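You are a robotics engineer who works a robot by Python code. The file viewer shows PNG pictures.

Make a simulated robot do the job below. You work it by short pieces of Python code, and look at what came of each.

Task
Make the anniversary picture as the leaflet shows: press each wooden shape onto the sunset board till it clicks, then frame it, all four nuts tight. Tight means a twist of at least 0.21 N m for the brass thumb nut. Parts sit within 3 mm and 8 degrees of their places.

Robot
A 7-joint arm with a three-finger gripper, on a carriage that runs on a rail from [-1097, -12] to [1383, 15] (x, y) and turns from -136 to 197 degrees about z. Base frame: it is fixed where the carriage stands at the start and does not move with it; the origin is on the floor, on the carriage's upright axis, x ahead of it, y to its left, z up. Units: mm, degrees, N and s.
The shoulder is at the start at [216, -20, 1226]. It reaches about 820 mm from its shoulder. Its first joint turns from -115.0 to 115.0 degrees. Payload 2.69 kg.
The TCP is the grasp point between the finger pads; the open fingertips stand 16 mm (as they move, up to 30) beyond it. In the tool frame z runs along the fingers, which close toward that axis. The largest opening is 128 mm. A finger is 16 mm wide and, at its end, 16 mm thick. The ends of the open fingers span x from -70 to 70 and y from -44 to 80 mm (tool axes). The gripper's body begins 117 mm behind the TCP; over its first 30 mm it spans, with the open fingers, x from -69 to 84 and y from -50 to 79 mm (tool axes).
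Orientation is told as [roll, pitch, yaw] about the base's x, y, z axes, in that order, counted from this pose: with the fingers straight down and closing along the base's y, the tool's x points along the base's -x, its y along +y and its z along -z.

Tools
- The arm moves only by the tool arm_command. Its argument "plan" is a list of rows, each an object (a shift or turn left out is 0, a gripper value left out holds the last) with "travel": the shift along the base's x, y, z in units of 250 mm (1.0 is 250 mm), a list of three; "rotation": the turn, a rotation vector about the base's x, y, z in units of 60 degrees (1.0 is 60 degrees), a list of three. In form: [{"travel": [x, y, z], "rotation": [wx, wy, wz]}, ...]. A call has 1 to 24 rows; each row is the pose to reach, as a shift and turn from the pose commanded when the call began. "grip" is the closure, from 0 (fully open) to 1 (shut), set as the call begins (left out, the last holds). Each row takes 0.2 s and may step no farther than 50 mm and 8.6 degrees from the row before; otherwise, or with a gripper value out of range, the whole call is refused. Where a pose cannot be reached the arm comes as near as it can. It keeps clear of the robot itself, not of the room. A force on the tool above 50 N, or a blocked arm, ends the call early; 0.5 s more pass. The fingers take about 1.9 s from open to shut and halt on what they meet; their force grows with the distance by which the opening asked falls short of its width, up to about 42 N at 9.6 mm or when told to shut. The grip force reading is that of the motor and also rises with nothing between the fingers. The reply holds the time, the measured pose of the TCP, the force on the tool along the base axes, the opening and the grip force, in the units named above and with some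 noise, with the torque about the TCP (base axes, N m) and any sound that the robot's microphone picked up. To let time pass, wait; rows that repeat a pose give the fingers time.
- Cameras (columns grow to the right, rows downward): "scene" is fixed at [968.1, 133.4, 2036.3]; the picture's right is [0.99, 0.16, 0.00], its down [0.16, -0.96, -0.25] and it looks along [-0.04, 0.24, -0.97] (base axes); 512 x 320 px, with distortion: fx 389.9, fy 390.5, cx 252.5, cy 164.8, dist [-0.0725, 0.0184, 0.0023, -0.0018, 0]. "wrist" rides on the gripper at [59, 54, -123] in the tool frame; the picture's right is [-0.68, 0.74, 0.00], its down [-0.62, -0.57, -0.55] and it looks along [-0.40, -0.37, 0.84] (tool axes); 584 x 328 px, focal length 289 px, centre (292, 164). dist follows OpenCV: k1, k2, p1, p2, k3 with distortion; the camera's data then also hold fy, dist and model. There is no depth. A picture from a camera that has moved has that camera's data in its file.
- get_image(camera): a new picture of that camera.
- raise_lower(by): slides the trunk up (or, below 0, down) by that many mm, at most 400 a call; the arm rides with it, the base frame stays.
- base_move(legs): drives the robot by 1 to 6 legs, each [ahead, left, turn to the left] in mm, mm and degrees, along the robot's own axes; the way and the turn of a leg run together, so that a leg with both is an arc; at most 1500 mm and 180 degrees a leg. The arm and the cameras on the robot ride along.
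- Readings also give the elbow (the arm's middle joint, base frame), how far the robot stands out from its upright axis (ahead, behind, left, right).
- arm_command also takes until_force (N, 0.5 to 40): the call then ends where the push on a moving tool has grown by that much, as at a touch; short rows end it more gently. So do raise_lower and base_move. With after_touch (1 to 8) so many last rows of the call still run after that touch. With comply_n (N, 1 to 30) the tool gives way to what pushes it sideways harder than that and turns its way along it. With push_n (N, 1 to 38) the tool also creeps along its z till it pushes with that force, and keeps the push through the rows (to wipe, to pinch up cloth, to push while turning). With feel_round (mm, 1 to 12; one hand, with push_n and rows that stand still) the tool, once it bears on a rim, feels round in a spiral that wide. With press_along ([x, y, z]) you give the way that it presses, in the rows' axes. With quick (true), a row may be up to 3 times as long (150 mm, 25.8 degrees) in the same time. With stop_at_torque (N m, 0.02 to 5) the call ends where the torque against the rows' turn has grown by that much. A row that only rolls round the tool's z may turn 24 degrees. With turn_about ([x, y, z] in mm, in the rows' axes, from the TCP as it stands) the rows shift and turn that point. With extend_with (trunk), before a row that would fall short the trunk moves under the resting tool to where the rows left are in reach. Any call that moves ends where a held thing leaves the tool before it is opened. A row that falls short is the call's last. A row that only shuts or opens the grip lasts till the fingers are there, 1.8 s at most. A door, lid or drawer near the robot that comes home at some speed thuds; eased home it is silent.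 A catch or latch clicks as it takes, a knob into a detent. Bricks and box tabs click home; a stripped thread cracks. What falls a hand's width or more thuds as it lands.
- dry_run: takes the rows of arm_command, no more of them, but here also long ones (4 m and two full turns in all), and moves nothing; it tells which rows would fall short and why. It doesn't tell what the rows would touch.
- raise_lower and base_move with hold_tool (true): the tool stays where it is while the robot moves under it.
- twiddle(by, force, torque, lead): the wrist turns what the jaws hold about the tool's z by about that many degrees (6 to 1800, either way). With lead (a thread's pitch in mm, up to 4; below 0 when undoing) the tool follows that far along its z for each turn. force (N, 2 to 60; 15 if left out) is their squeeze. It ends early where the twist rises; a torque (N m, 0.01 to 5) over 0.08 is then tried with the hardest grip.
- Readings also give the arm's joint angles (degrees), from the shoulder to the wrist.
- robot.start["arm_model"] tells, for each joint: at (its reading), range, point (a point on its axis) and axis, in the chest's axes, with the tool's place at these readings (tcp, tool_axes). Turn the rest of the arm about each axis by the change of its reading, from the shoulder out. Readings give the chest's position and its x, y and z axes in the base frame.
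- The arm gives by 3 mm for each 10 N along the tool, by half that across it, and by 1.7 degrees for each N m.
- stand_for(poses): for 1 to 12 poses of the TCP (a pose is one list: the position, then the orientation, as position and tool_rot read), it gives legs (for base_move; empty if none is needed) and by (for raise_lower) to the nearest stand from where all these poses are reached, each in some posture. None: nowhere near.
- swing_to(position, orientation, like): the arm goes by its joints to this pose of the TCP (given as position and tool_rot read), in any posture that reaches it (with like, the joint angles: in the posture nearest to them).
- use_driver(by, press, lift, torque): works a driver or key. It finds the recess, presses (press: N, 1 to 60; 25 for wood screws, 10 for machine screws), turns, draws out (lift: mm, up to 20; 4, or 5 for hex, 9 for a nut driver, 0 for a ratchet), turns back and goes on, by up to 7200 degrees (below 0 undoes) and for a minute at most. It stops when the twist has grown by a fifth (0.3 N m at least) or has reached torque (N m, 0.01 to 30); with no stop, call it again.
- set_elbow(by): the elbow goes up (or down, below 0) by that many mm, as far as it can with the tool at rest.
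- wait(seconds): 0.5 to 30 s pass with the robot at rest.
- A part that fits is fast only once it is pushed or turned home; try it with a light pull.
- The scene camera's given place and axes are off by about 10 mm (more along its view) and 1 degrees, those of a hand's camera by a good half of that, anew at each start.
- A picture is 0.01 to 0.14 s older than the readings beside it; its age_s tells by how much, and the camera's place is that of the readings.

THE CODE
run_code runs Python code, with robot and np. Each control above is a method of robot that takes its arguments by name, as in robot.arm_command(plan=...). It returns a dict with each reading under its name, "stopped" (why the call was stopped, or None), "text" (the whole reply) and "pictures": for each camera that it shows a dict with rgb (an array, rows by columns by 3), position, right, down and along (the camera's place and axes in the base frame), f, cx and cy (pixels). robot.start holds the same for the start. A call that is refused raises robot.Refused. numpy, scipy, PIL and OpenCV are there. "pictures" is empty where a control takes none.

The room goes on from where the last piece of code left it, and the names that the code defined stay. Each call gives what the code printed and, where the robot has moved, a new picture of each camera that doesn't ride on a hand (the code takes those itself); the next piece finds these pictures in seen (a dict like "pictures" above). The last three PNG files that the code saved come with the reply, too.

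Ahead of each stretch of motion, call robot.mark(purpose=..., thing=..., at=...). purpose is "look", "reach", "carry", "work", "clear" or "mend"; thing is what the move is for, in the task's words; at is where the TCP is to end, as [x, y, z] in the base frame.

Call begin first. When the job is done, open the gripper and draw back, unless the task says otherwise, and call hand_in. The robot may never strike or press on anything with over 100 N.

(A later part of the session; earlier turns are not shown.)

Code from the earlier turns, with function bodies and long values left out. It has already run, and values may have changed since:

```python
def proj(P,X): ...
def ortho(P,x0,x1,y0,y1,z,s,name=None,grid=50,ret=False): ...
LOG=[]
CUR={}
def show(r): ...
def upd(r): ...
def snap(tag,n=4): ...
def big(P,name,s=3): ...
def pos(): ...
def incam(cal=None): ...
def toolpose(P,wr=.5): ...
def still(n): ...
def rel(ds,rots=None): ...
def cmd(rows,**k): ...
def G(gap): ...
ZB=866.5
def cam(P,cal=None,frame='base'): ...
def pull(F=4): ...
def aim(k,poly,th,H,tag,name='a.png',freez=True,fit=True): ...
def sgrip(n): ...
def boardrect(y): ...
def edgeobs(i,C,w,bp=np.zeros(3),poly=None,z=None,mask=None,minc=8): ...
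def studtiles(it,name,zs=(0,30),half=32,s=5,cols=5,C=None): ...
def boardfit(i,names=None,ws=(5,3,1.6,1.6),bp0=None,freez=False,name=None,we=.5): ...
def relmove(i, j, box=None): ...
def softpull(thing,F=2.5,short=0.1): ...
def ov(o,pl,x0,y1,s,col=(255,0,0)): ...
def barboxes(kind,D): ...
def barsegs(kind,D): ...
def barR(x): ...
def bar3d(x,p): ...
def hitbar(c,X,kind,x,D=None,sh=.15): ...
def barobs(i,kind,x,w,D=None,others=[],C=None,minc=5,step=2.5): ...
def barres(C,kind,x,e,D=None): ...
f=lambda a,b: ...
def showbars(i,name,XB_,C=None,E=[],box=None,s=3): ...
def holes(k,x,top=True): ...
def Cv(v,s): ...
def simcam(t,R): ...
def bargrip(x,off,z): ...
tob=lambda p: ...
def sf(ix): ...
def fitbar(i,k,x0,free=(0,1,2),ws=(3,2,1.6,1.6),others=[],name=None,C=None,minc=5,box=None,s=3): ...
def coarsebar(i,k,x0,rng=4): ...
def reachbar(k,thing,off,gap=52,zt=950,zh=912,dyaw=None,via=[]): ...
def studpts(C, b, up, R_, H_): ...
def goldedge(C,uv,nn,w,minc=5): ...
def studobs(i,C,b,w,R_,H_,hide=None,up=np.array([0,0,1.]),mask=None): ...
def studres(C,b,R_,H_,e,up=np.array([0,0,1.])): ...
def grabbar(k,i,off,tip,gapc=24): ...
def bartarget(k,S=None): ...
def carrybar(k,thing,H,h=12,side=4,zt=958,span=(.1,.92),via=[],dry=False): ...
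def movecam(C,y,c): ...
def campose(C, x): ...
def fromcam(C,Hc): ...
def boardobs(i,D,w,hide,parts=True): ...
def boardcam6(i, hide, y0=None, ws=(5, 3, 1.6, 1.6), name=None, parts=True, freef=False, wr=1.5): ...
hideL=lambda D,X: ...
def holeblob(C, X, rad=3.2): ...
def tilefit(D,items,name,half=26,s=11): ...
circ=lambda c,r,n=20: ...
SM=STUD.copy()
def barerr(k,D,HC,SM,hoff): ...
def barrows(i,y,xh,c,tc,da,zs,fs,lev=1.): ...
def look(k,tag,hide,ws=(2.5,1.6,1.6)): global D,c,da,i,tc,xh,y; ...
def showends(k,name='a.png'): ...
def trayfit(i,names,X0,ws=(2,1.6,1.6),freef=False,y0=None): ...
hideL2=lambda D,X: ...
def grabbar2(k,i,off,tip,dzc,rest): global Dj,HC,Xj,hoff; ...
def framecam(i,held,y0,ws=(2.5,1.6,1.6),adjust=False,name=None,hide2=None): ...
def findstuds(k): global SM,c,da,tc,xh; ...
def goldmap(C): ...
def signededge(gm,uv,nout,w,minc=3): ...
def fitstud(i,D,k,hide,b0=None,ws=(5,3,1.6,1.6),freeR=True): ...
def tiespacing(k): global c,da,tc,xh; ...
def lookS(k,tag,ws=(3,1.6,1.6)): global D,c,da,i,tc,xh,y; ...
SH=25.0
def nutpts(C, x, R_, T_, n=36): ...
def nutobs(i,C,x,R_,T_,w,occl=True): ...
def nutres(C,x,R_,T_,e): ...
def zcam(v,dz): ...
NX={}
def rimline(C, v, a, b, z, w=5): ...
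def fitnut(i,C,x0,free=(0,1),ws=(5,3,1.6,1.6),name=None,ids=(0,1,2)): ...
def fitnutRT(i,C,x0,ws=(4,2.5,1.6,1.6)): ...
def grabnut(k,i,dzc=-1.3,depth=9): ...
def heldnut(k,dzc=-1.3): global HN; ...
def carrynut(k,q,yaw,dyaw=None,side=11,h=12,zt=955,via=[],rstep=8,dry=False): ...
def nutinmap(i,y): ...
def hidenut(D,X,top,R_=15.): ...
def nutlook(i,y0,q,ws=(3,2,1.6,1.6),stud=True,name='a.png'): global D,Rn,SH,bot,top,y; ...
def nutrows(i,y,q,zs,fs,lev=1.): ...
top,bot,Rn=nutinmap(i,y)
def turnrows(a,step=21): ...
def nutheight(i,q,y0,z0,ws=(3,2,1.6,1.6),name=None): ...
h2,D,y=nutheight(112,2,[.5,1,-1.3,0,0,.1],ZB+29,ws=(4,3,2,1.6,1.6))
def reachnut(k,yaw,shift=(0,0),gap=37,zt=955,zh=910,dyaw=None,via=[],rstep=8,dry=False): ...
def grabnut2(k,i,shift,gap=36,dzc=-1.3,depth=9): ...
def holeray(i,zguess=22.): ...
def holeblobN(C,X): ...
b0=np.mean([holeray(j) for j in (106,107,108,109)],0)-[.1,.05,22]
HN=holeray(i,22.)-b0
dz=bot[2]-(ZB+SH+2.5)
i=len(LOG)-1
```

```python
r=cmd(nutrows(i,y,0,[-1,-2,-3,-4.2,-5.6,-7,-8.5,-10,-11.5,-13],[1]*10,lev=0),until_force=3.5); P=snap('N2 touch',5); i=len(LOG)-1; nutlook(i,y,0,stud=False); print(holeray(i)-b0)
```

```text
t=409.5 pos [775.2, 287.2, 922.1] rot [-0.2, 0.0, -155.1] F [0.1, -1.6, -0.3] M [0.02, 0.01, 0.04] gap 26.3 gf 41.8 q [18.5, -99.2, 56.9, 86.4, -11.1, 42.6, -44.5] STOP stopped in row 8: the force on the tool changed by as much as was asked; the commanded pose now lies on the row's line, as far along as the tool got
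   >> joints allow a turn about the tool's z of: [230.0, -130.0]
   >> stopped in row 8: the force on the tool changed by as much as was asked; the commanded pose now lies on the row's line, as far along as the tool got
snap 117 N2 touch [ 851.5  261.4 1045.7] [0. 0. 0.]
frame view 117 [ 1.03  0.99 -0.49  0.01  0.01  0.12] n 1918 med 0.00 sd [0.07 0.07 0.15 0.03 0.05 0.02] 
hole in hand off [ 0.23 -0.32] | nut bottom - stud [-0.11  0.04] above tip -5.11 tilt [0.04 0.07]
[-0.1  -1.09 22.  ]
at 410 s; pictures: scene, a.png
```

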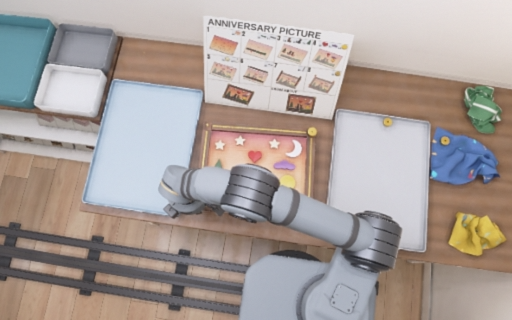

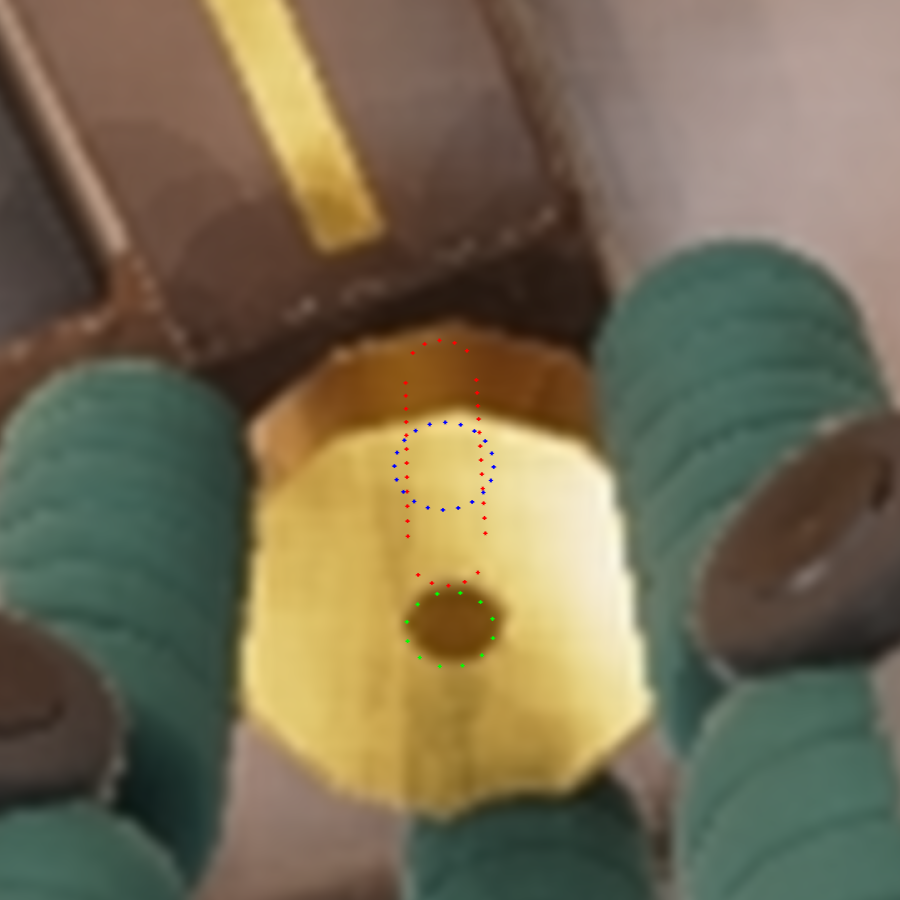

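```python
def startnut(q,a):
    p=pos(); robot.mark(purpose='work',thing='brass thumb nut (screw it on)',at=[p[0],p[1],p[2]-3.5])
    R=toolpose(LOG[-1])[1]; o=R@np.r_[HN[:2],0]
    kw=dict(turn_about=[float(o[0]),float(o[1]),0.]) if np.hypot(*HN[:2])>.4 else {}
    return cmd(turnrows(a),push_n=4,stop_at_torque=.15,**kw)
r=startnut(0,205); P=snap('N2 turned',5); i=len(LOG)-1; big(P,'b.png',2); HN=holeray(i)-b0; print(HN); nutlook(i,[.8,1,-1.,0,0,.1],0,stud=False,ws=(4,3,2,1.6,1.6)); hh=nutheight(i,0,y,ZB+32)[0]
```

```text
t=412.1 pos [774.2, 288.5, 921.9] rot [-0.1, 0.1, -0.4] F [0.9, -2.5, 4.4] M [0.03, -0.04, -0.01] gap 26.3 gf 42.3 q [30.3, -109.6, 62.4, 73.0, -13.5, 52.1, 156.3]  
   >> joints allow a turn about the tool's z of: [20.0, -330.0]
snap 118 N2 turned [ 717.1  340.8 1046. ] [0. 0. 0.]
[-1.11 -1.87 22.  ]
frame view 118 [-0.58  0.87 -1.36 -0.06  0.    0.27] n 1894 med 0.02 sd [0.07 0.11 0.16 0.04 0.03 0.03] 
hole in hand off [ 0.78 -0.46] | nut bottom - stud [ 1.29 -1.23] above tip -5.85 tilt [-0.16  0.02]
frame view 118 [-0.58  0.87 -1.36 -0.06  0.    0.27] n 1894 med 0.02 sd [0.07 0.11 0.16 0.04 0.03 0.03] 
nut top above board 36.12 side [0.09 0.11] TCP-stud [0.2  0.73] tips above bar 11.0
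at 412 s; pictures: scene, b.png, a.png
```

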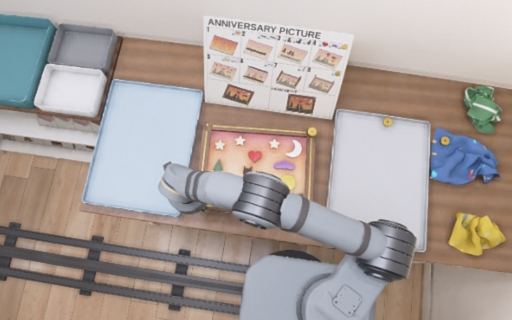

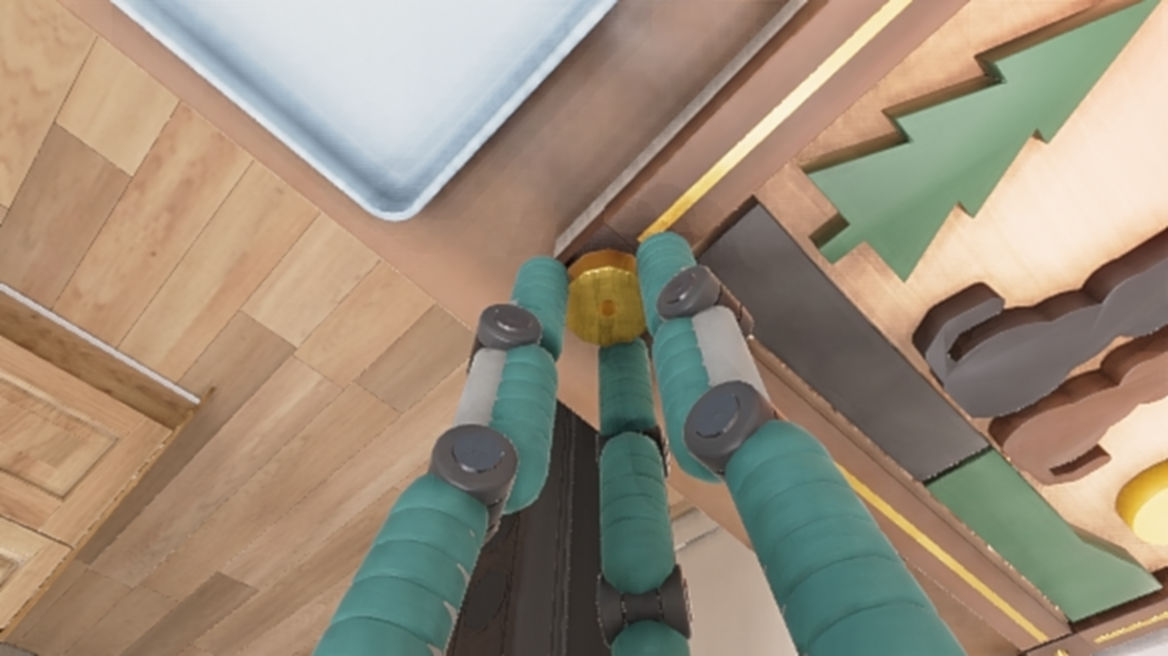

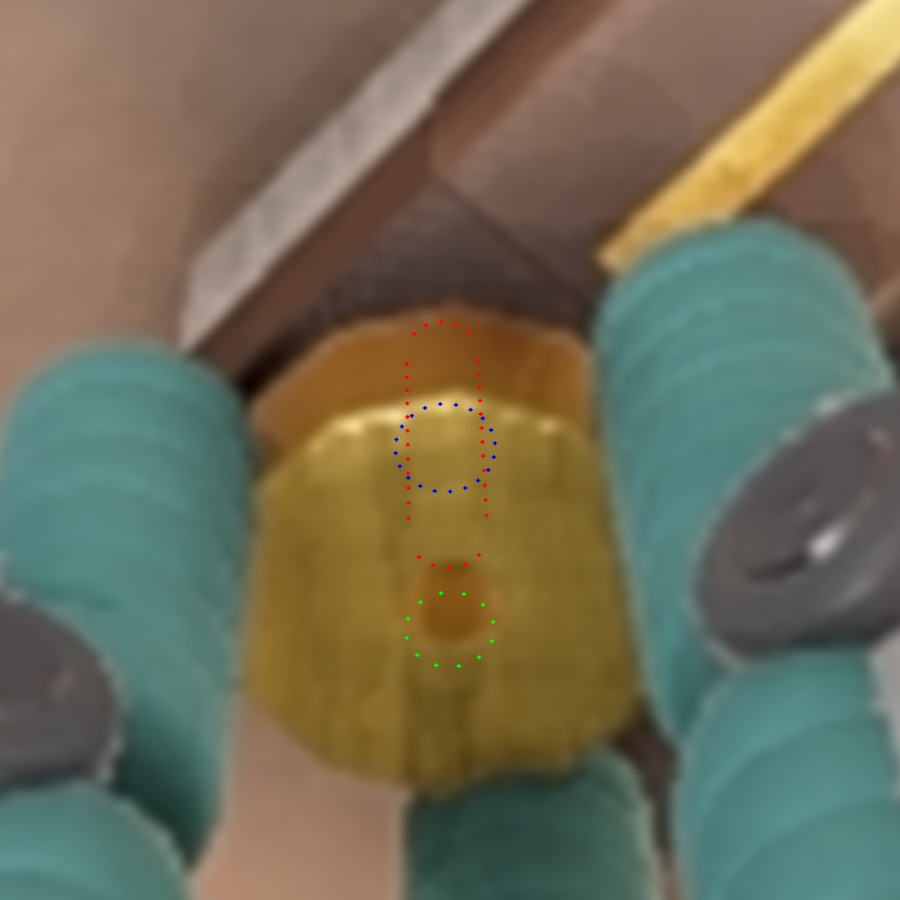

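```python
r=cmd(rel([[0,-.4,.4],[0,-.9,.8]]),grip=G(32))
r=upd(robot.twiddle(by=1800,force=15,torque=.29,lead=.8)); show(r)
P=snap('N2 tightened',5); i=len(LOG)-1; big(P,'b.png',2); hh,D,y=nutheight(i,0,[.5,1,-1.,0,0,.1],ZB+29.5,ws=(4,3,2,1.6,1.6)); x=fitnut(i,D,np.r_[SM[0],ZB+29.5,0,0],free=(0,1,2),ws=(4,2.5,1.6,1.6),name='a.png'); print(x[:2]-SM[0],x[2]-ZB)
```

```text
t=413.3 pos [774.0, 287.3, 920.1] rot [0.0, 0.0, 0.1] F [0.3, 0.2, 0.4] M [0.0, 0.02, -0.03] gap 32.3 gf 0.1 q [30.4, -109.8, 62.4, 73.1, -13.5, 51.9, 156.2]  
   >> joints allow a turn about the tool's z of: [20.0, -330.0]
t=479.0 pos [774.0, 288.3, 919.0] rot [0.6, 0.4, -0.5] F [0.1, -0.4, 0.2] M [0.01, -0.01, 0.01] gap 39.6 gf 0.1 q [-5.5, -74.9, 48.5, 108.8, -8.0, 25.8, 166.5]  
   >> mean force: [0.0, -0.12, 0.24]
   >> fingers rolled: 1080.0
   >> strokes: 7
snap 119 N2 tightened [ 717.5  340.3 1042.2] [0. 0. 0.]
frame view 119 [-0.33  0.2  -1.35 -0.05  0.03  0.09] n 1897 med 0.01 sd [0.07 0.1  0.14 0.04 0.03 0.03] 
nut top above board 30.00 side [0.   0.01] TCP-stud [0.14 0.47] tips above bar 7.2
nut [775.24 287.6  896.4    0.     0.  ] n [18 16  8] med 0.23 hole off [-0.06  0.04]
[ 0.11 -0.07] 29.898412894487024
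at 479 s; pictures: scene, b.png, a.png
```

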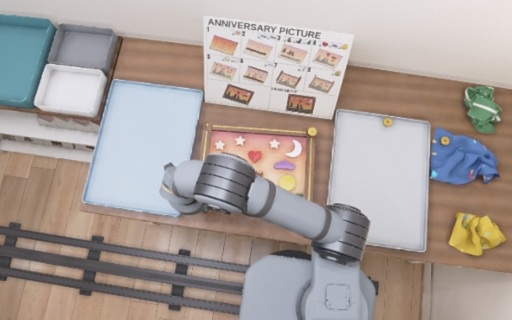

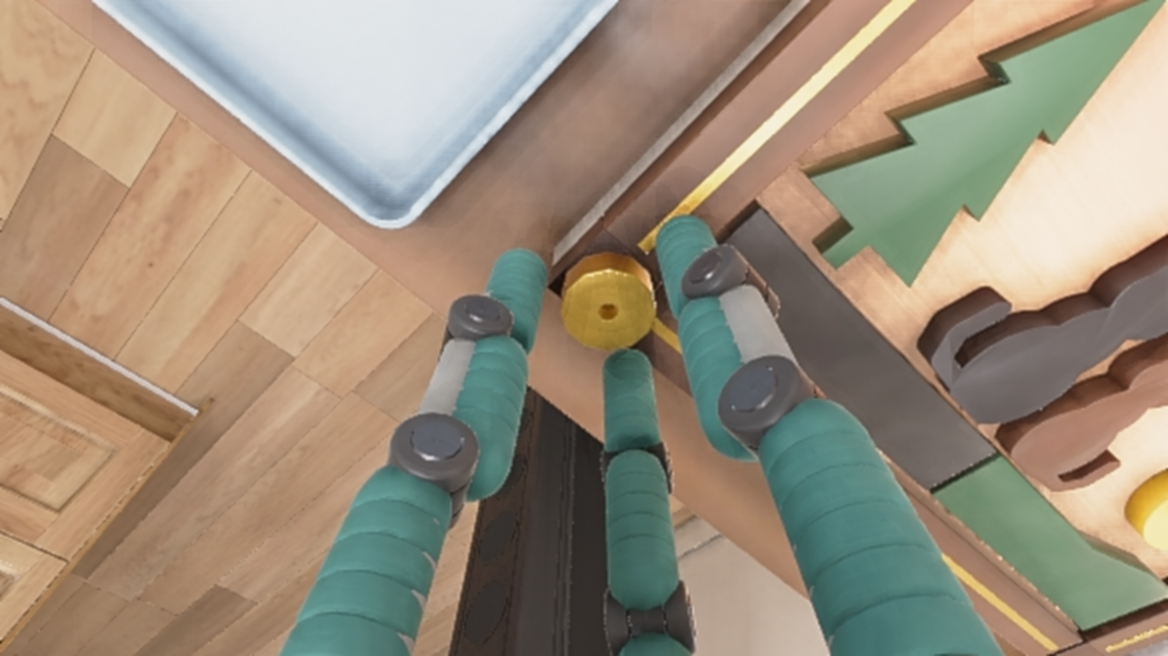

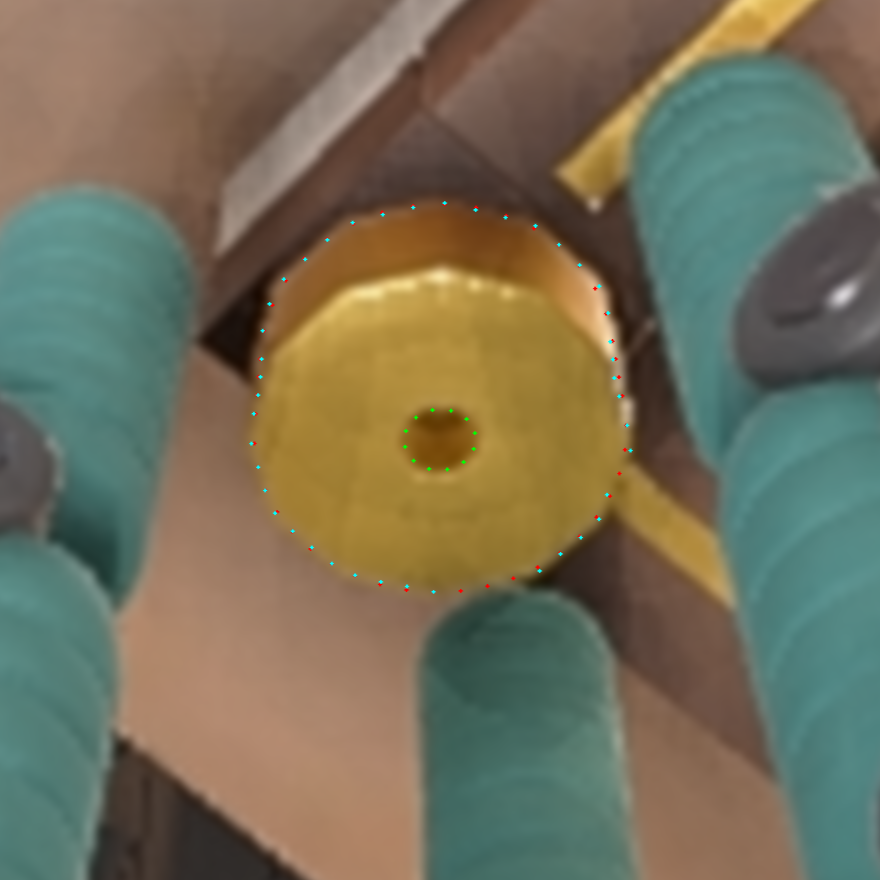

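```python
r=upd(robot.twiddle(by=1800,force=15,torque=.29,lead=.8)); show(r)
P=snap('N2 tightened 2',5); i=len(LOG)-1; big(P,'b.png',2); hh,D,y=nutheight(i,0,[.5,1,-1.,0,0,.1],ZB+29.5,ws=(4,3,2,1.6,1.6)); x=fitnut(i,D,np.r_[SM[0],ZB+29.5,0,0],free=(0,1,2),ws=(4,2.5,1.6,1.6),name='a.png'); print(x[:2]-SM[0],x[2]-ZB)
```

```text
t=509.3 pos [774.3, 288.5, 918.8] rot [0.0, -0.3, -145.9] F [-0.4, -0.2, 0.0] M [0.02, -0.04, 0.02] gap 39.6 gf 0.0 q [-10.3, -68.9, 47.4, 112.4, -5.4, 23.2, -50.7] STOP the twist at the wrist rose to the torque asked for
   >> mean force: [-0.12, 0.03, -0.04]
   >> fingers rolled: 188.0
   >> strokes: 4
   >> stopped: the twist at the wrist rose to the torque asked for
snap 120 N2 tightened 2 [ 855.1  275.6 1041.1] [0. 0. 0.]
frame view 120 [ 1.31  1.51 -2.    0.02  0.01  0.08] n 1870 med 0.01 sd [0.08 0.07 0.14 0.04 0.05 0.03] 
nut top above board 29.62 side [0.02 0.23] TCP-stud [0.37 0.96] tips above bar 6.5
nut [776.58 287.76 899.16   0.     0.  ] n [17 16  8] med 0.25 hole off [ 0.48 -0.  ]
[1.45 0.08] 32.65939816172522
at 509 s; pictures: scene, b.png, a.png
```

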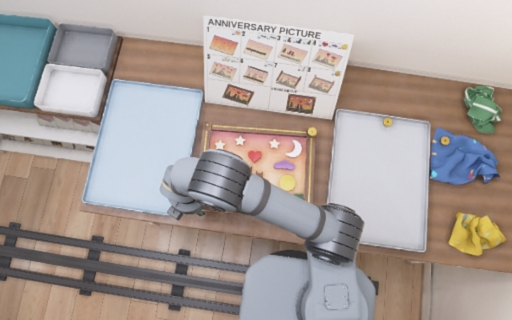

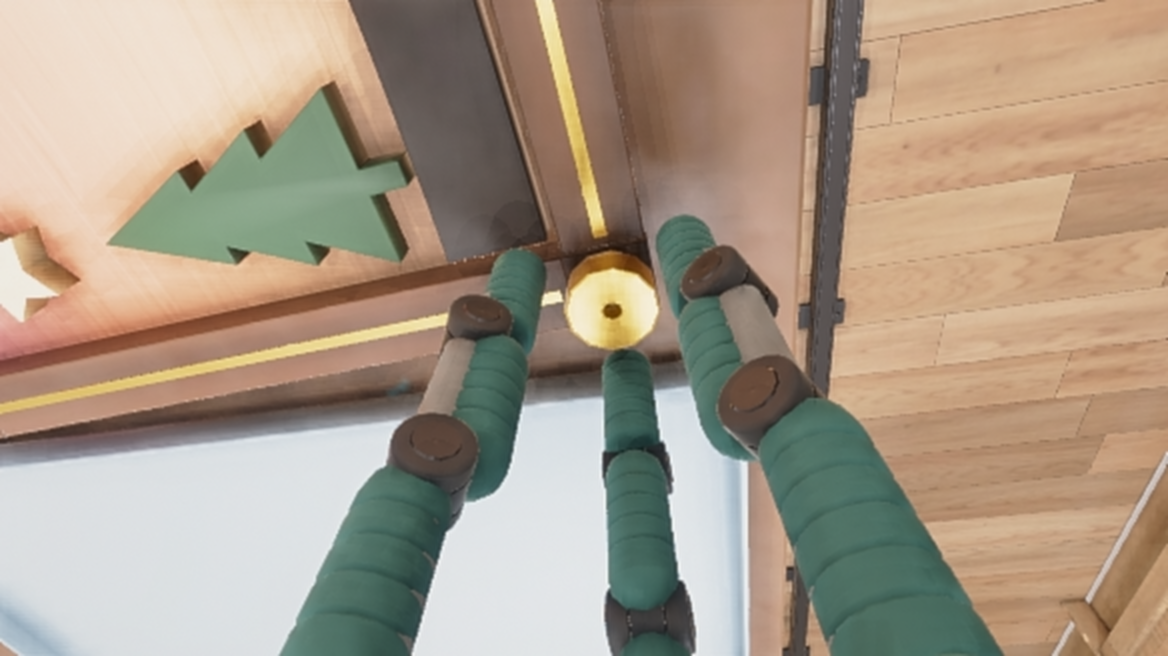

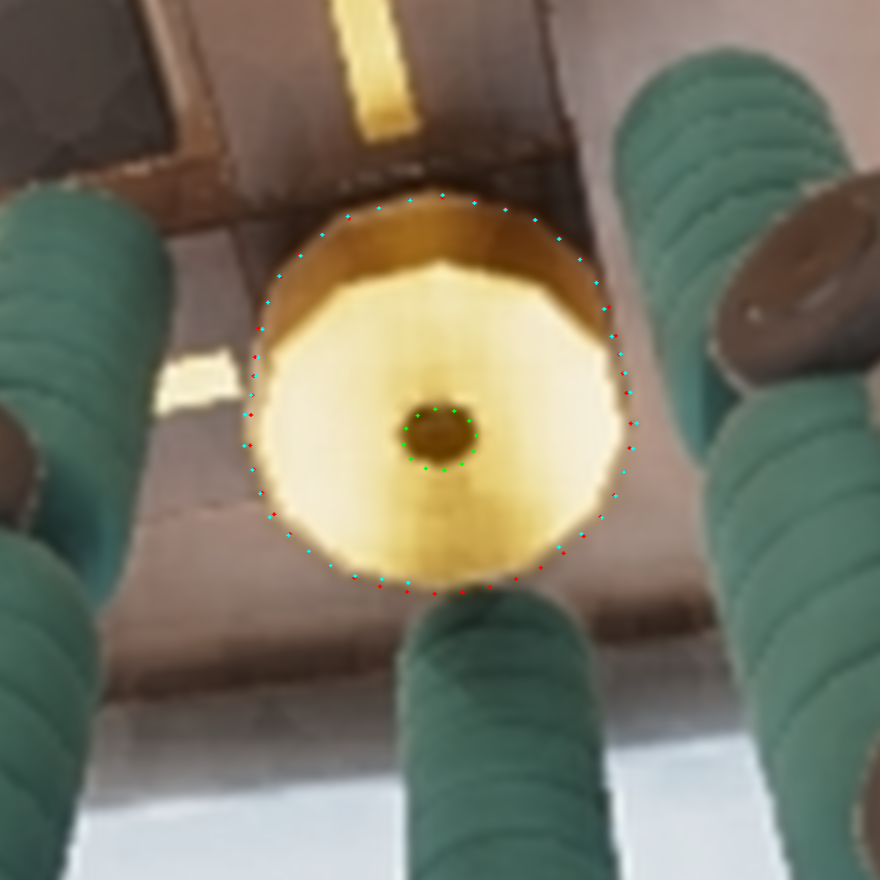

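```python
i=reachnut('N1',180.6,shift=(0,-4),gap=39.6)
if i:
    Ci=zcam(i,-1.3); NX['N1']=fitnut(i,Ci,NX['N1']); c_=NX['N1']; ortho(Ci,c_[0]-40,c_[0]+40,c_[1]-45,c_[1]+35,868,11,'a.png',10)
```

```text
to [1328.9  645.2] 180.6 -33.5 19 every row is in reach
[[0.0, 0.0, 18.0], [18.0, 12.0, 40.0], [55.0, 35.0, 41.0]]
t=513.4 pos [1328.2, 644.4, 907.6] rot [-0.1, 0.0, -179.1] F [0.0, -0.1, -0.3] M [0.01, 0.0, 0.0] gap 39.6 gf 0.1 q [33.8, -20.9, 61.7, 77.0, -12.5, 47.9, -115.7]  
   >> joints allow a turn about the tool's z of: [300.0, -50.0]
snap 121 above N1 [1390.3  589.6 1031.9] [0. 0. 0.]
nut [1324.59  647.17  867.6     0.      0.  ] n [22 16  8] med 0.24 hole off [-0.01 -0.41]
at 513 s; pictures: scene, b.png, a.png
```

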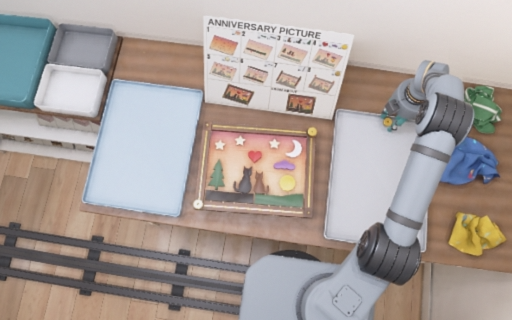

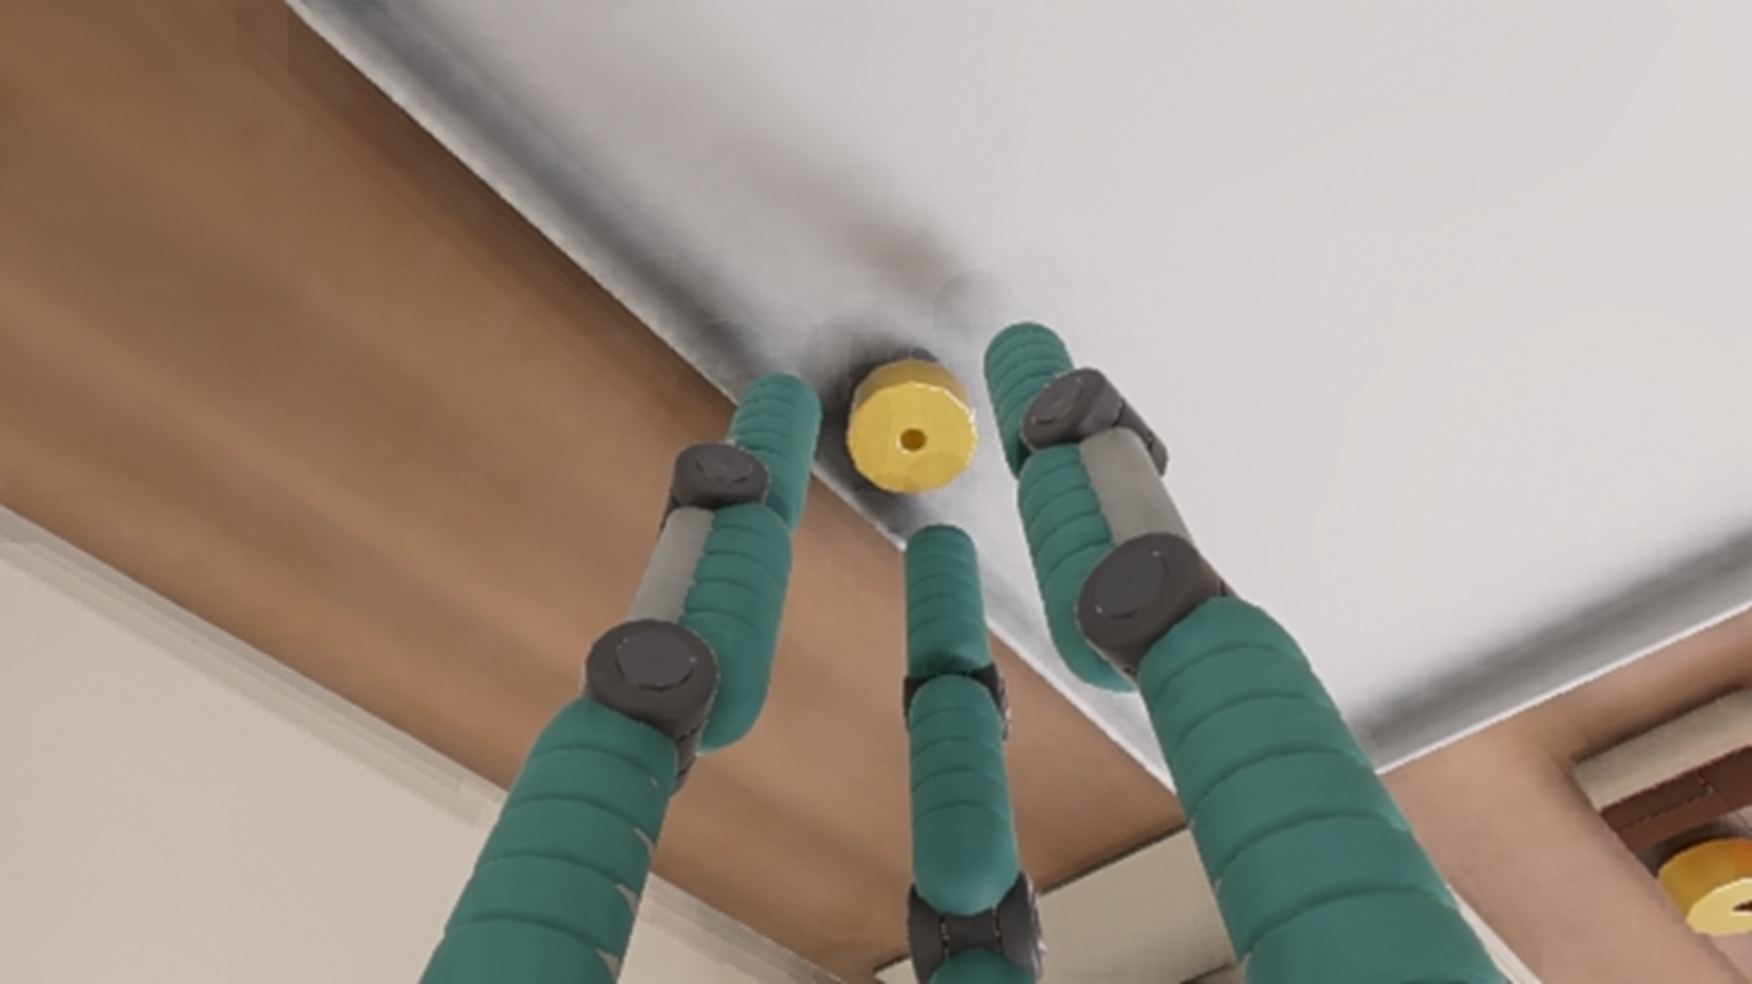

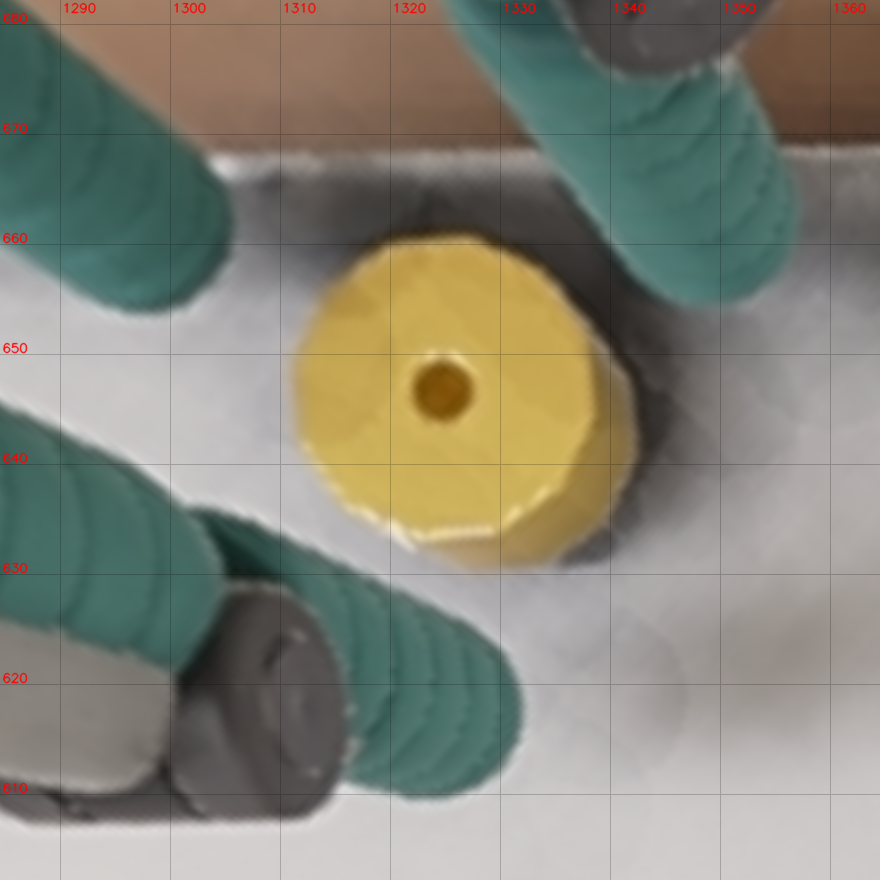

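```python
big(LOG[121],'b.png',3)
```

```text
at 513 s; pictures: b.png
```

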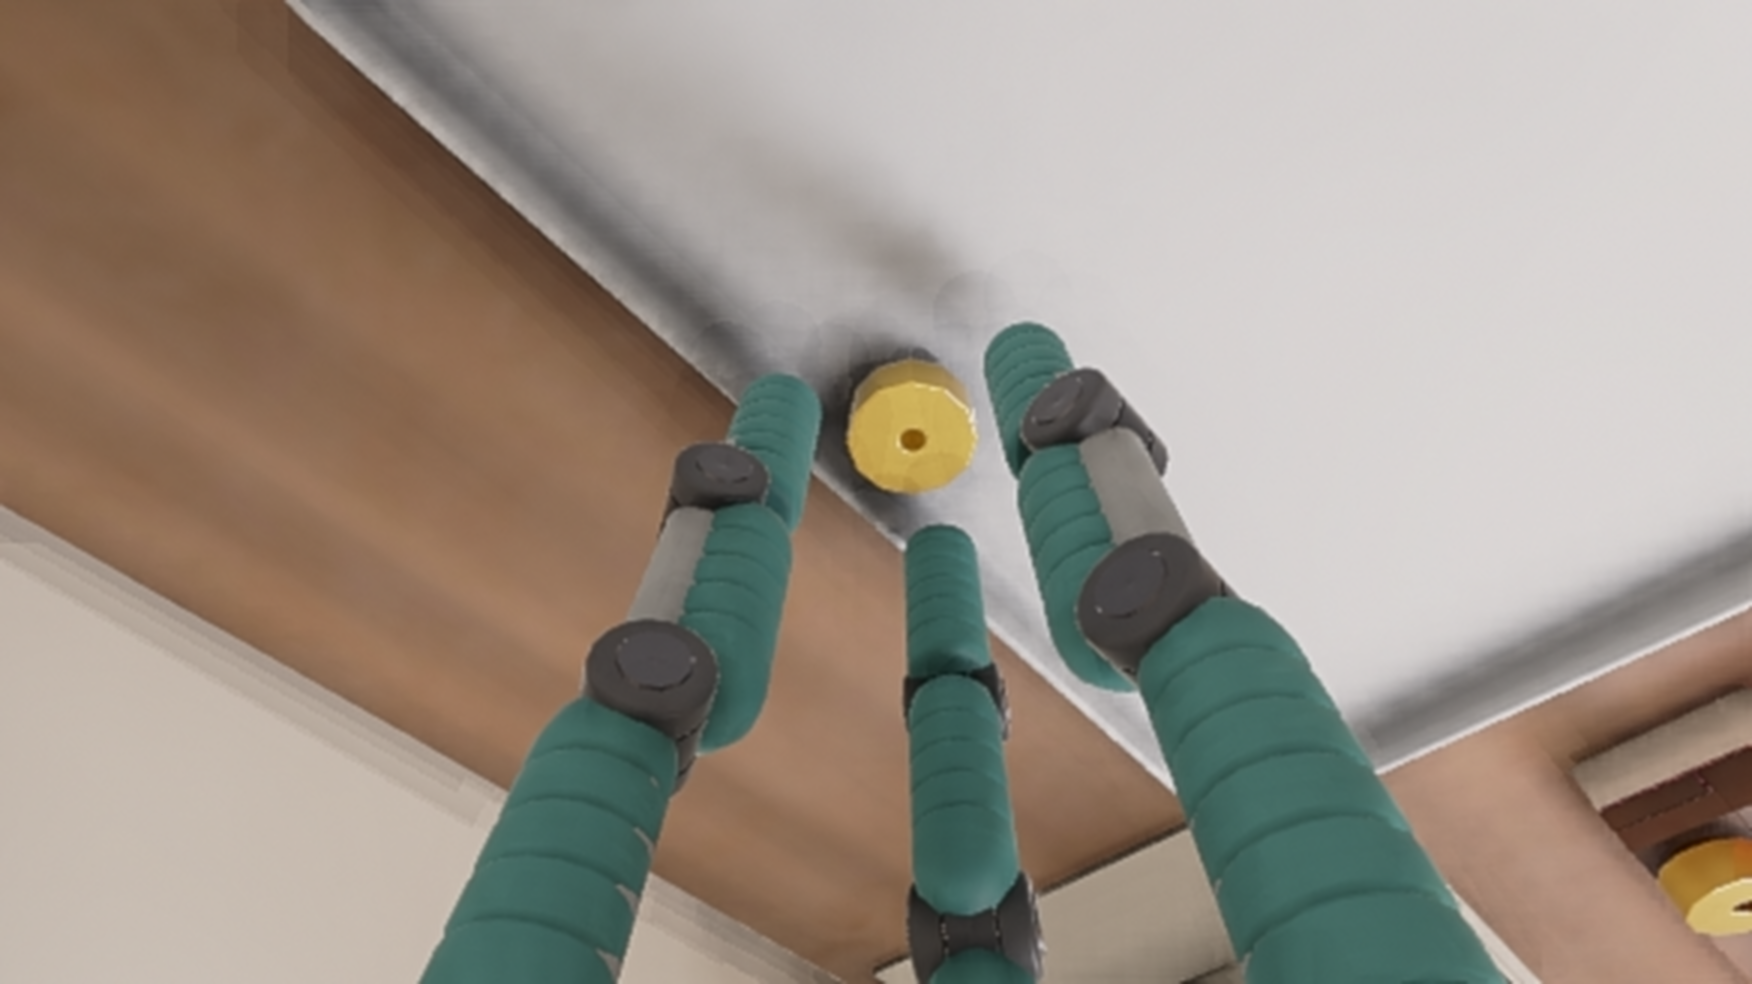

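```python
robot.mark(purpose='reach',thing='brass thumb nut',at=[NX['N1'][0],NX['N1'][1]-4.5,NX['N1'][2]+21])
h=grabnut2('N1',121,(0,-4.5),gap=36)
```

```text
[ -3.9   -0.79 -18.17]
t=515.0 pos [1324.8, 642.8, 890.1] rot [-0.2, 0.0, -179.1] F [0.4, 0.1, -0.3] M [-0.01, 0.0, -0.01] gap 36.1 gf 0.0 q [33.6, -21.1, 64.0, 77.0, -11.7, 45.2, -114.5]  
   >> joints allow a turn about the tool's z of: [300.0, -60.0]
t=516.0 pos [1324.6, 642.9, 889.9] rot [-0.2, 0.0, -179.1] F [0.2, 0.6, 0.4] M [0.02, 0.0, 0.03] gap 25.8 gf 39.9 q [33.6, -21.1, 64.0, 77.0, -11.7, 45.1, -114.5]  
   >> mean force: [0.24, 0.02, -0.05]
   >> joints allow a turn about the tool's z of: [300.0, -60.0]
snap 122 N1 gripped [1385.6  587.5 1014. ] [0. 0. 0.]
nut [1323.93  642.83  867.6     0.      0.  ] n [5 9 0] med 0.23 hole off [-0.12 -0.3 ]
nut top centre in hand [-0.5  -0.82 21.38] world offset [-0.52  0.87]
at 516 s; pictures: scene, b.png, a.png
```

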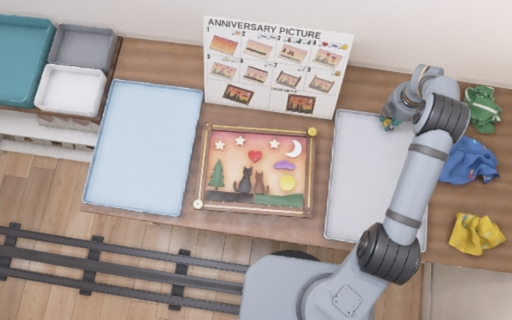

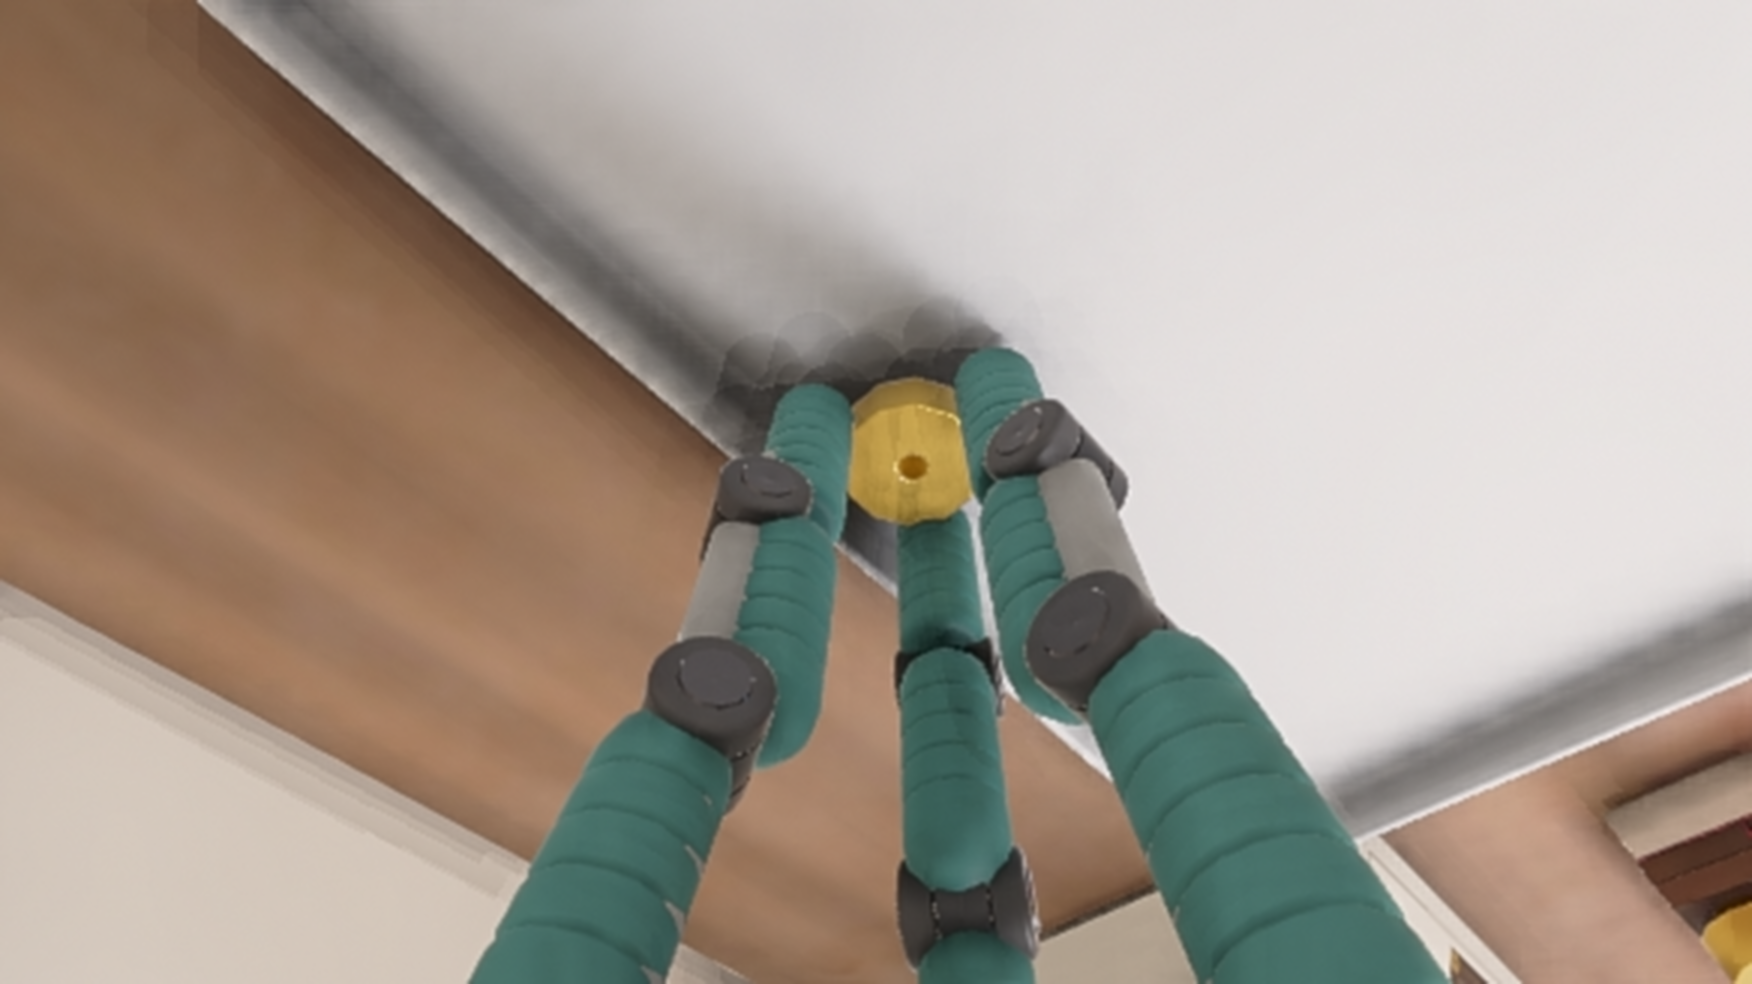

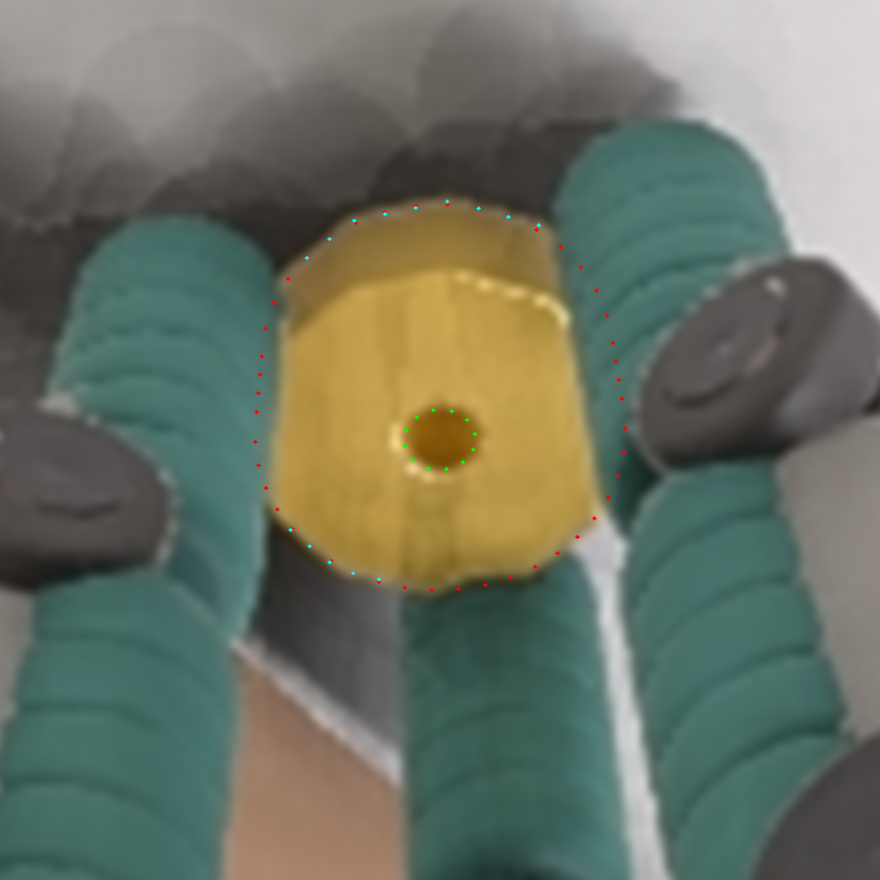

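```python
HN=holeray(len(LOG)-1,22.)-b0; print(HN)
carrynut('N1',3,185,via=[[1150,540,960],[860,520,960]],dry=True)
T=np.r_[SM[3],927]
for yw in (175,185,195):
    pass
print(CUR['joint angles'])
```

```text
[-0.95 -1.51 22.  ]
to [746.53 545.9  940.1 ] 185 4.100000000000023 18 every row is in reach
[33.6, -21.1, 64.0, 77.0, -11.7, 45.1, -114.5]
at 516 s; pictures: scene
```

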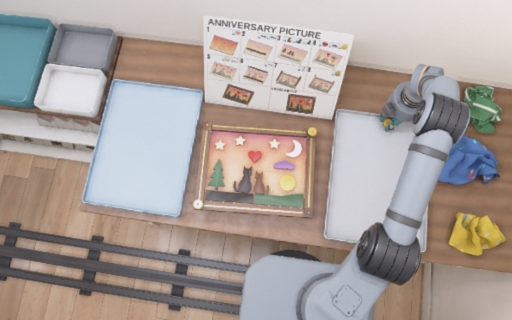

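```python
q=3
i=carrynut('N1',3,185,via=[[1150,545,958],[860,525,958]])
HN=holeray(i,22.)-b0; print(HN)
nutlook(i,[.8,.8,-1.3,0,0,.1],q,ws=(4,3,2,1.6,1.6))
```

```text
to [746.53 545.9  940.1 ] 185 4.100000000000023 18 every row is in reach
t=519.9 pos [747.9, 545.6, 941.3] rot [0.0, 0.0, -175.0] F [-0.6, -1.3, -0.3] M [-0.01, 0.03, -0.01] gap 25.2 gf 41.3 q [-16.6, -30.3, 63.3, 63.9, -16.5, 61.7, -64.1]  
   >> joints allow a turn about the tool's z of: [240.0, -100.0]
snap 123 N1 over stud [ 812.7  495.8 1065.1] [0. 0. 0.]
[-0.77 -1.59 22.  ]
frame view 123 [ 0.44  1.42 -1.97 -0.01  0.02  0.02] n 1700 med 0.02 sd [0.13 0.11 0.25 0.05 0.05 0.06] 
stud 3 [755.05 539.75   2.63] off [0.71 1.09] n [8 0 5] med 0.06
moved [-0.41  0.5 ]
hole in hand off [ 0.19 -0.43] | nut bottom - stud [-8.01  7.86] above tip 12.76 tilt [-0.06  0.11]
at 520 s; pictures: scene, b.png, a.png
```

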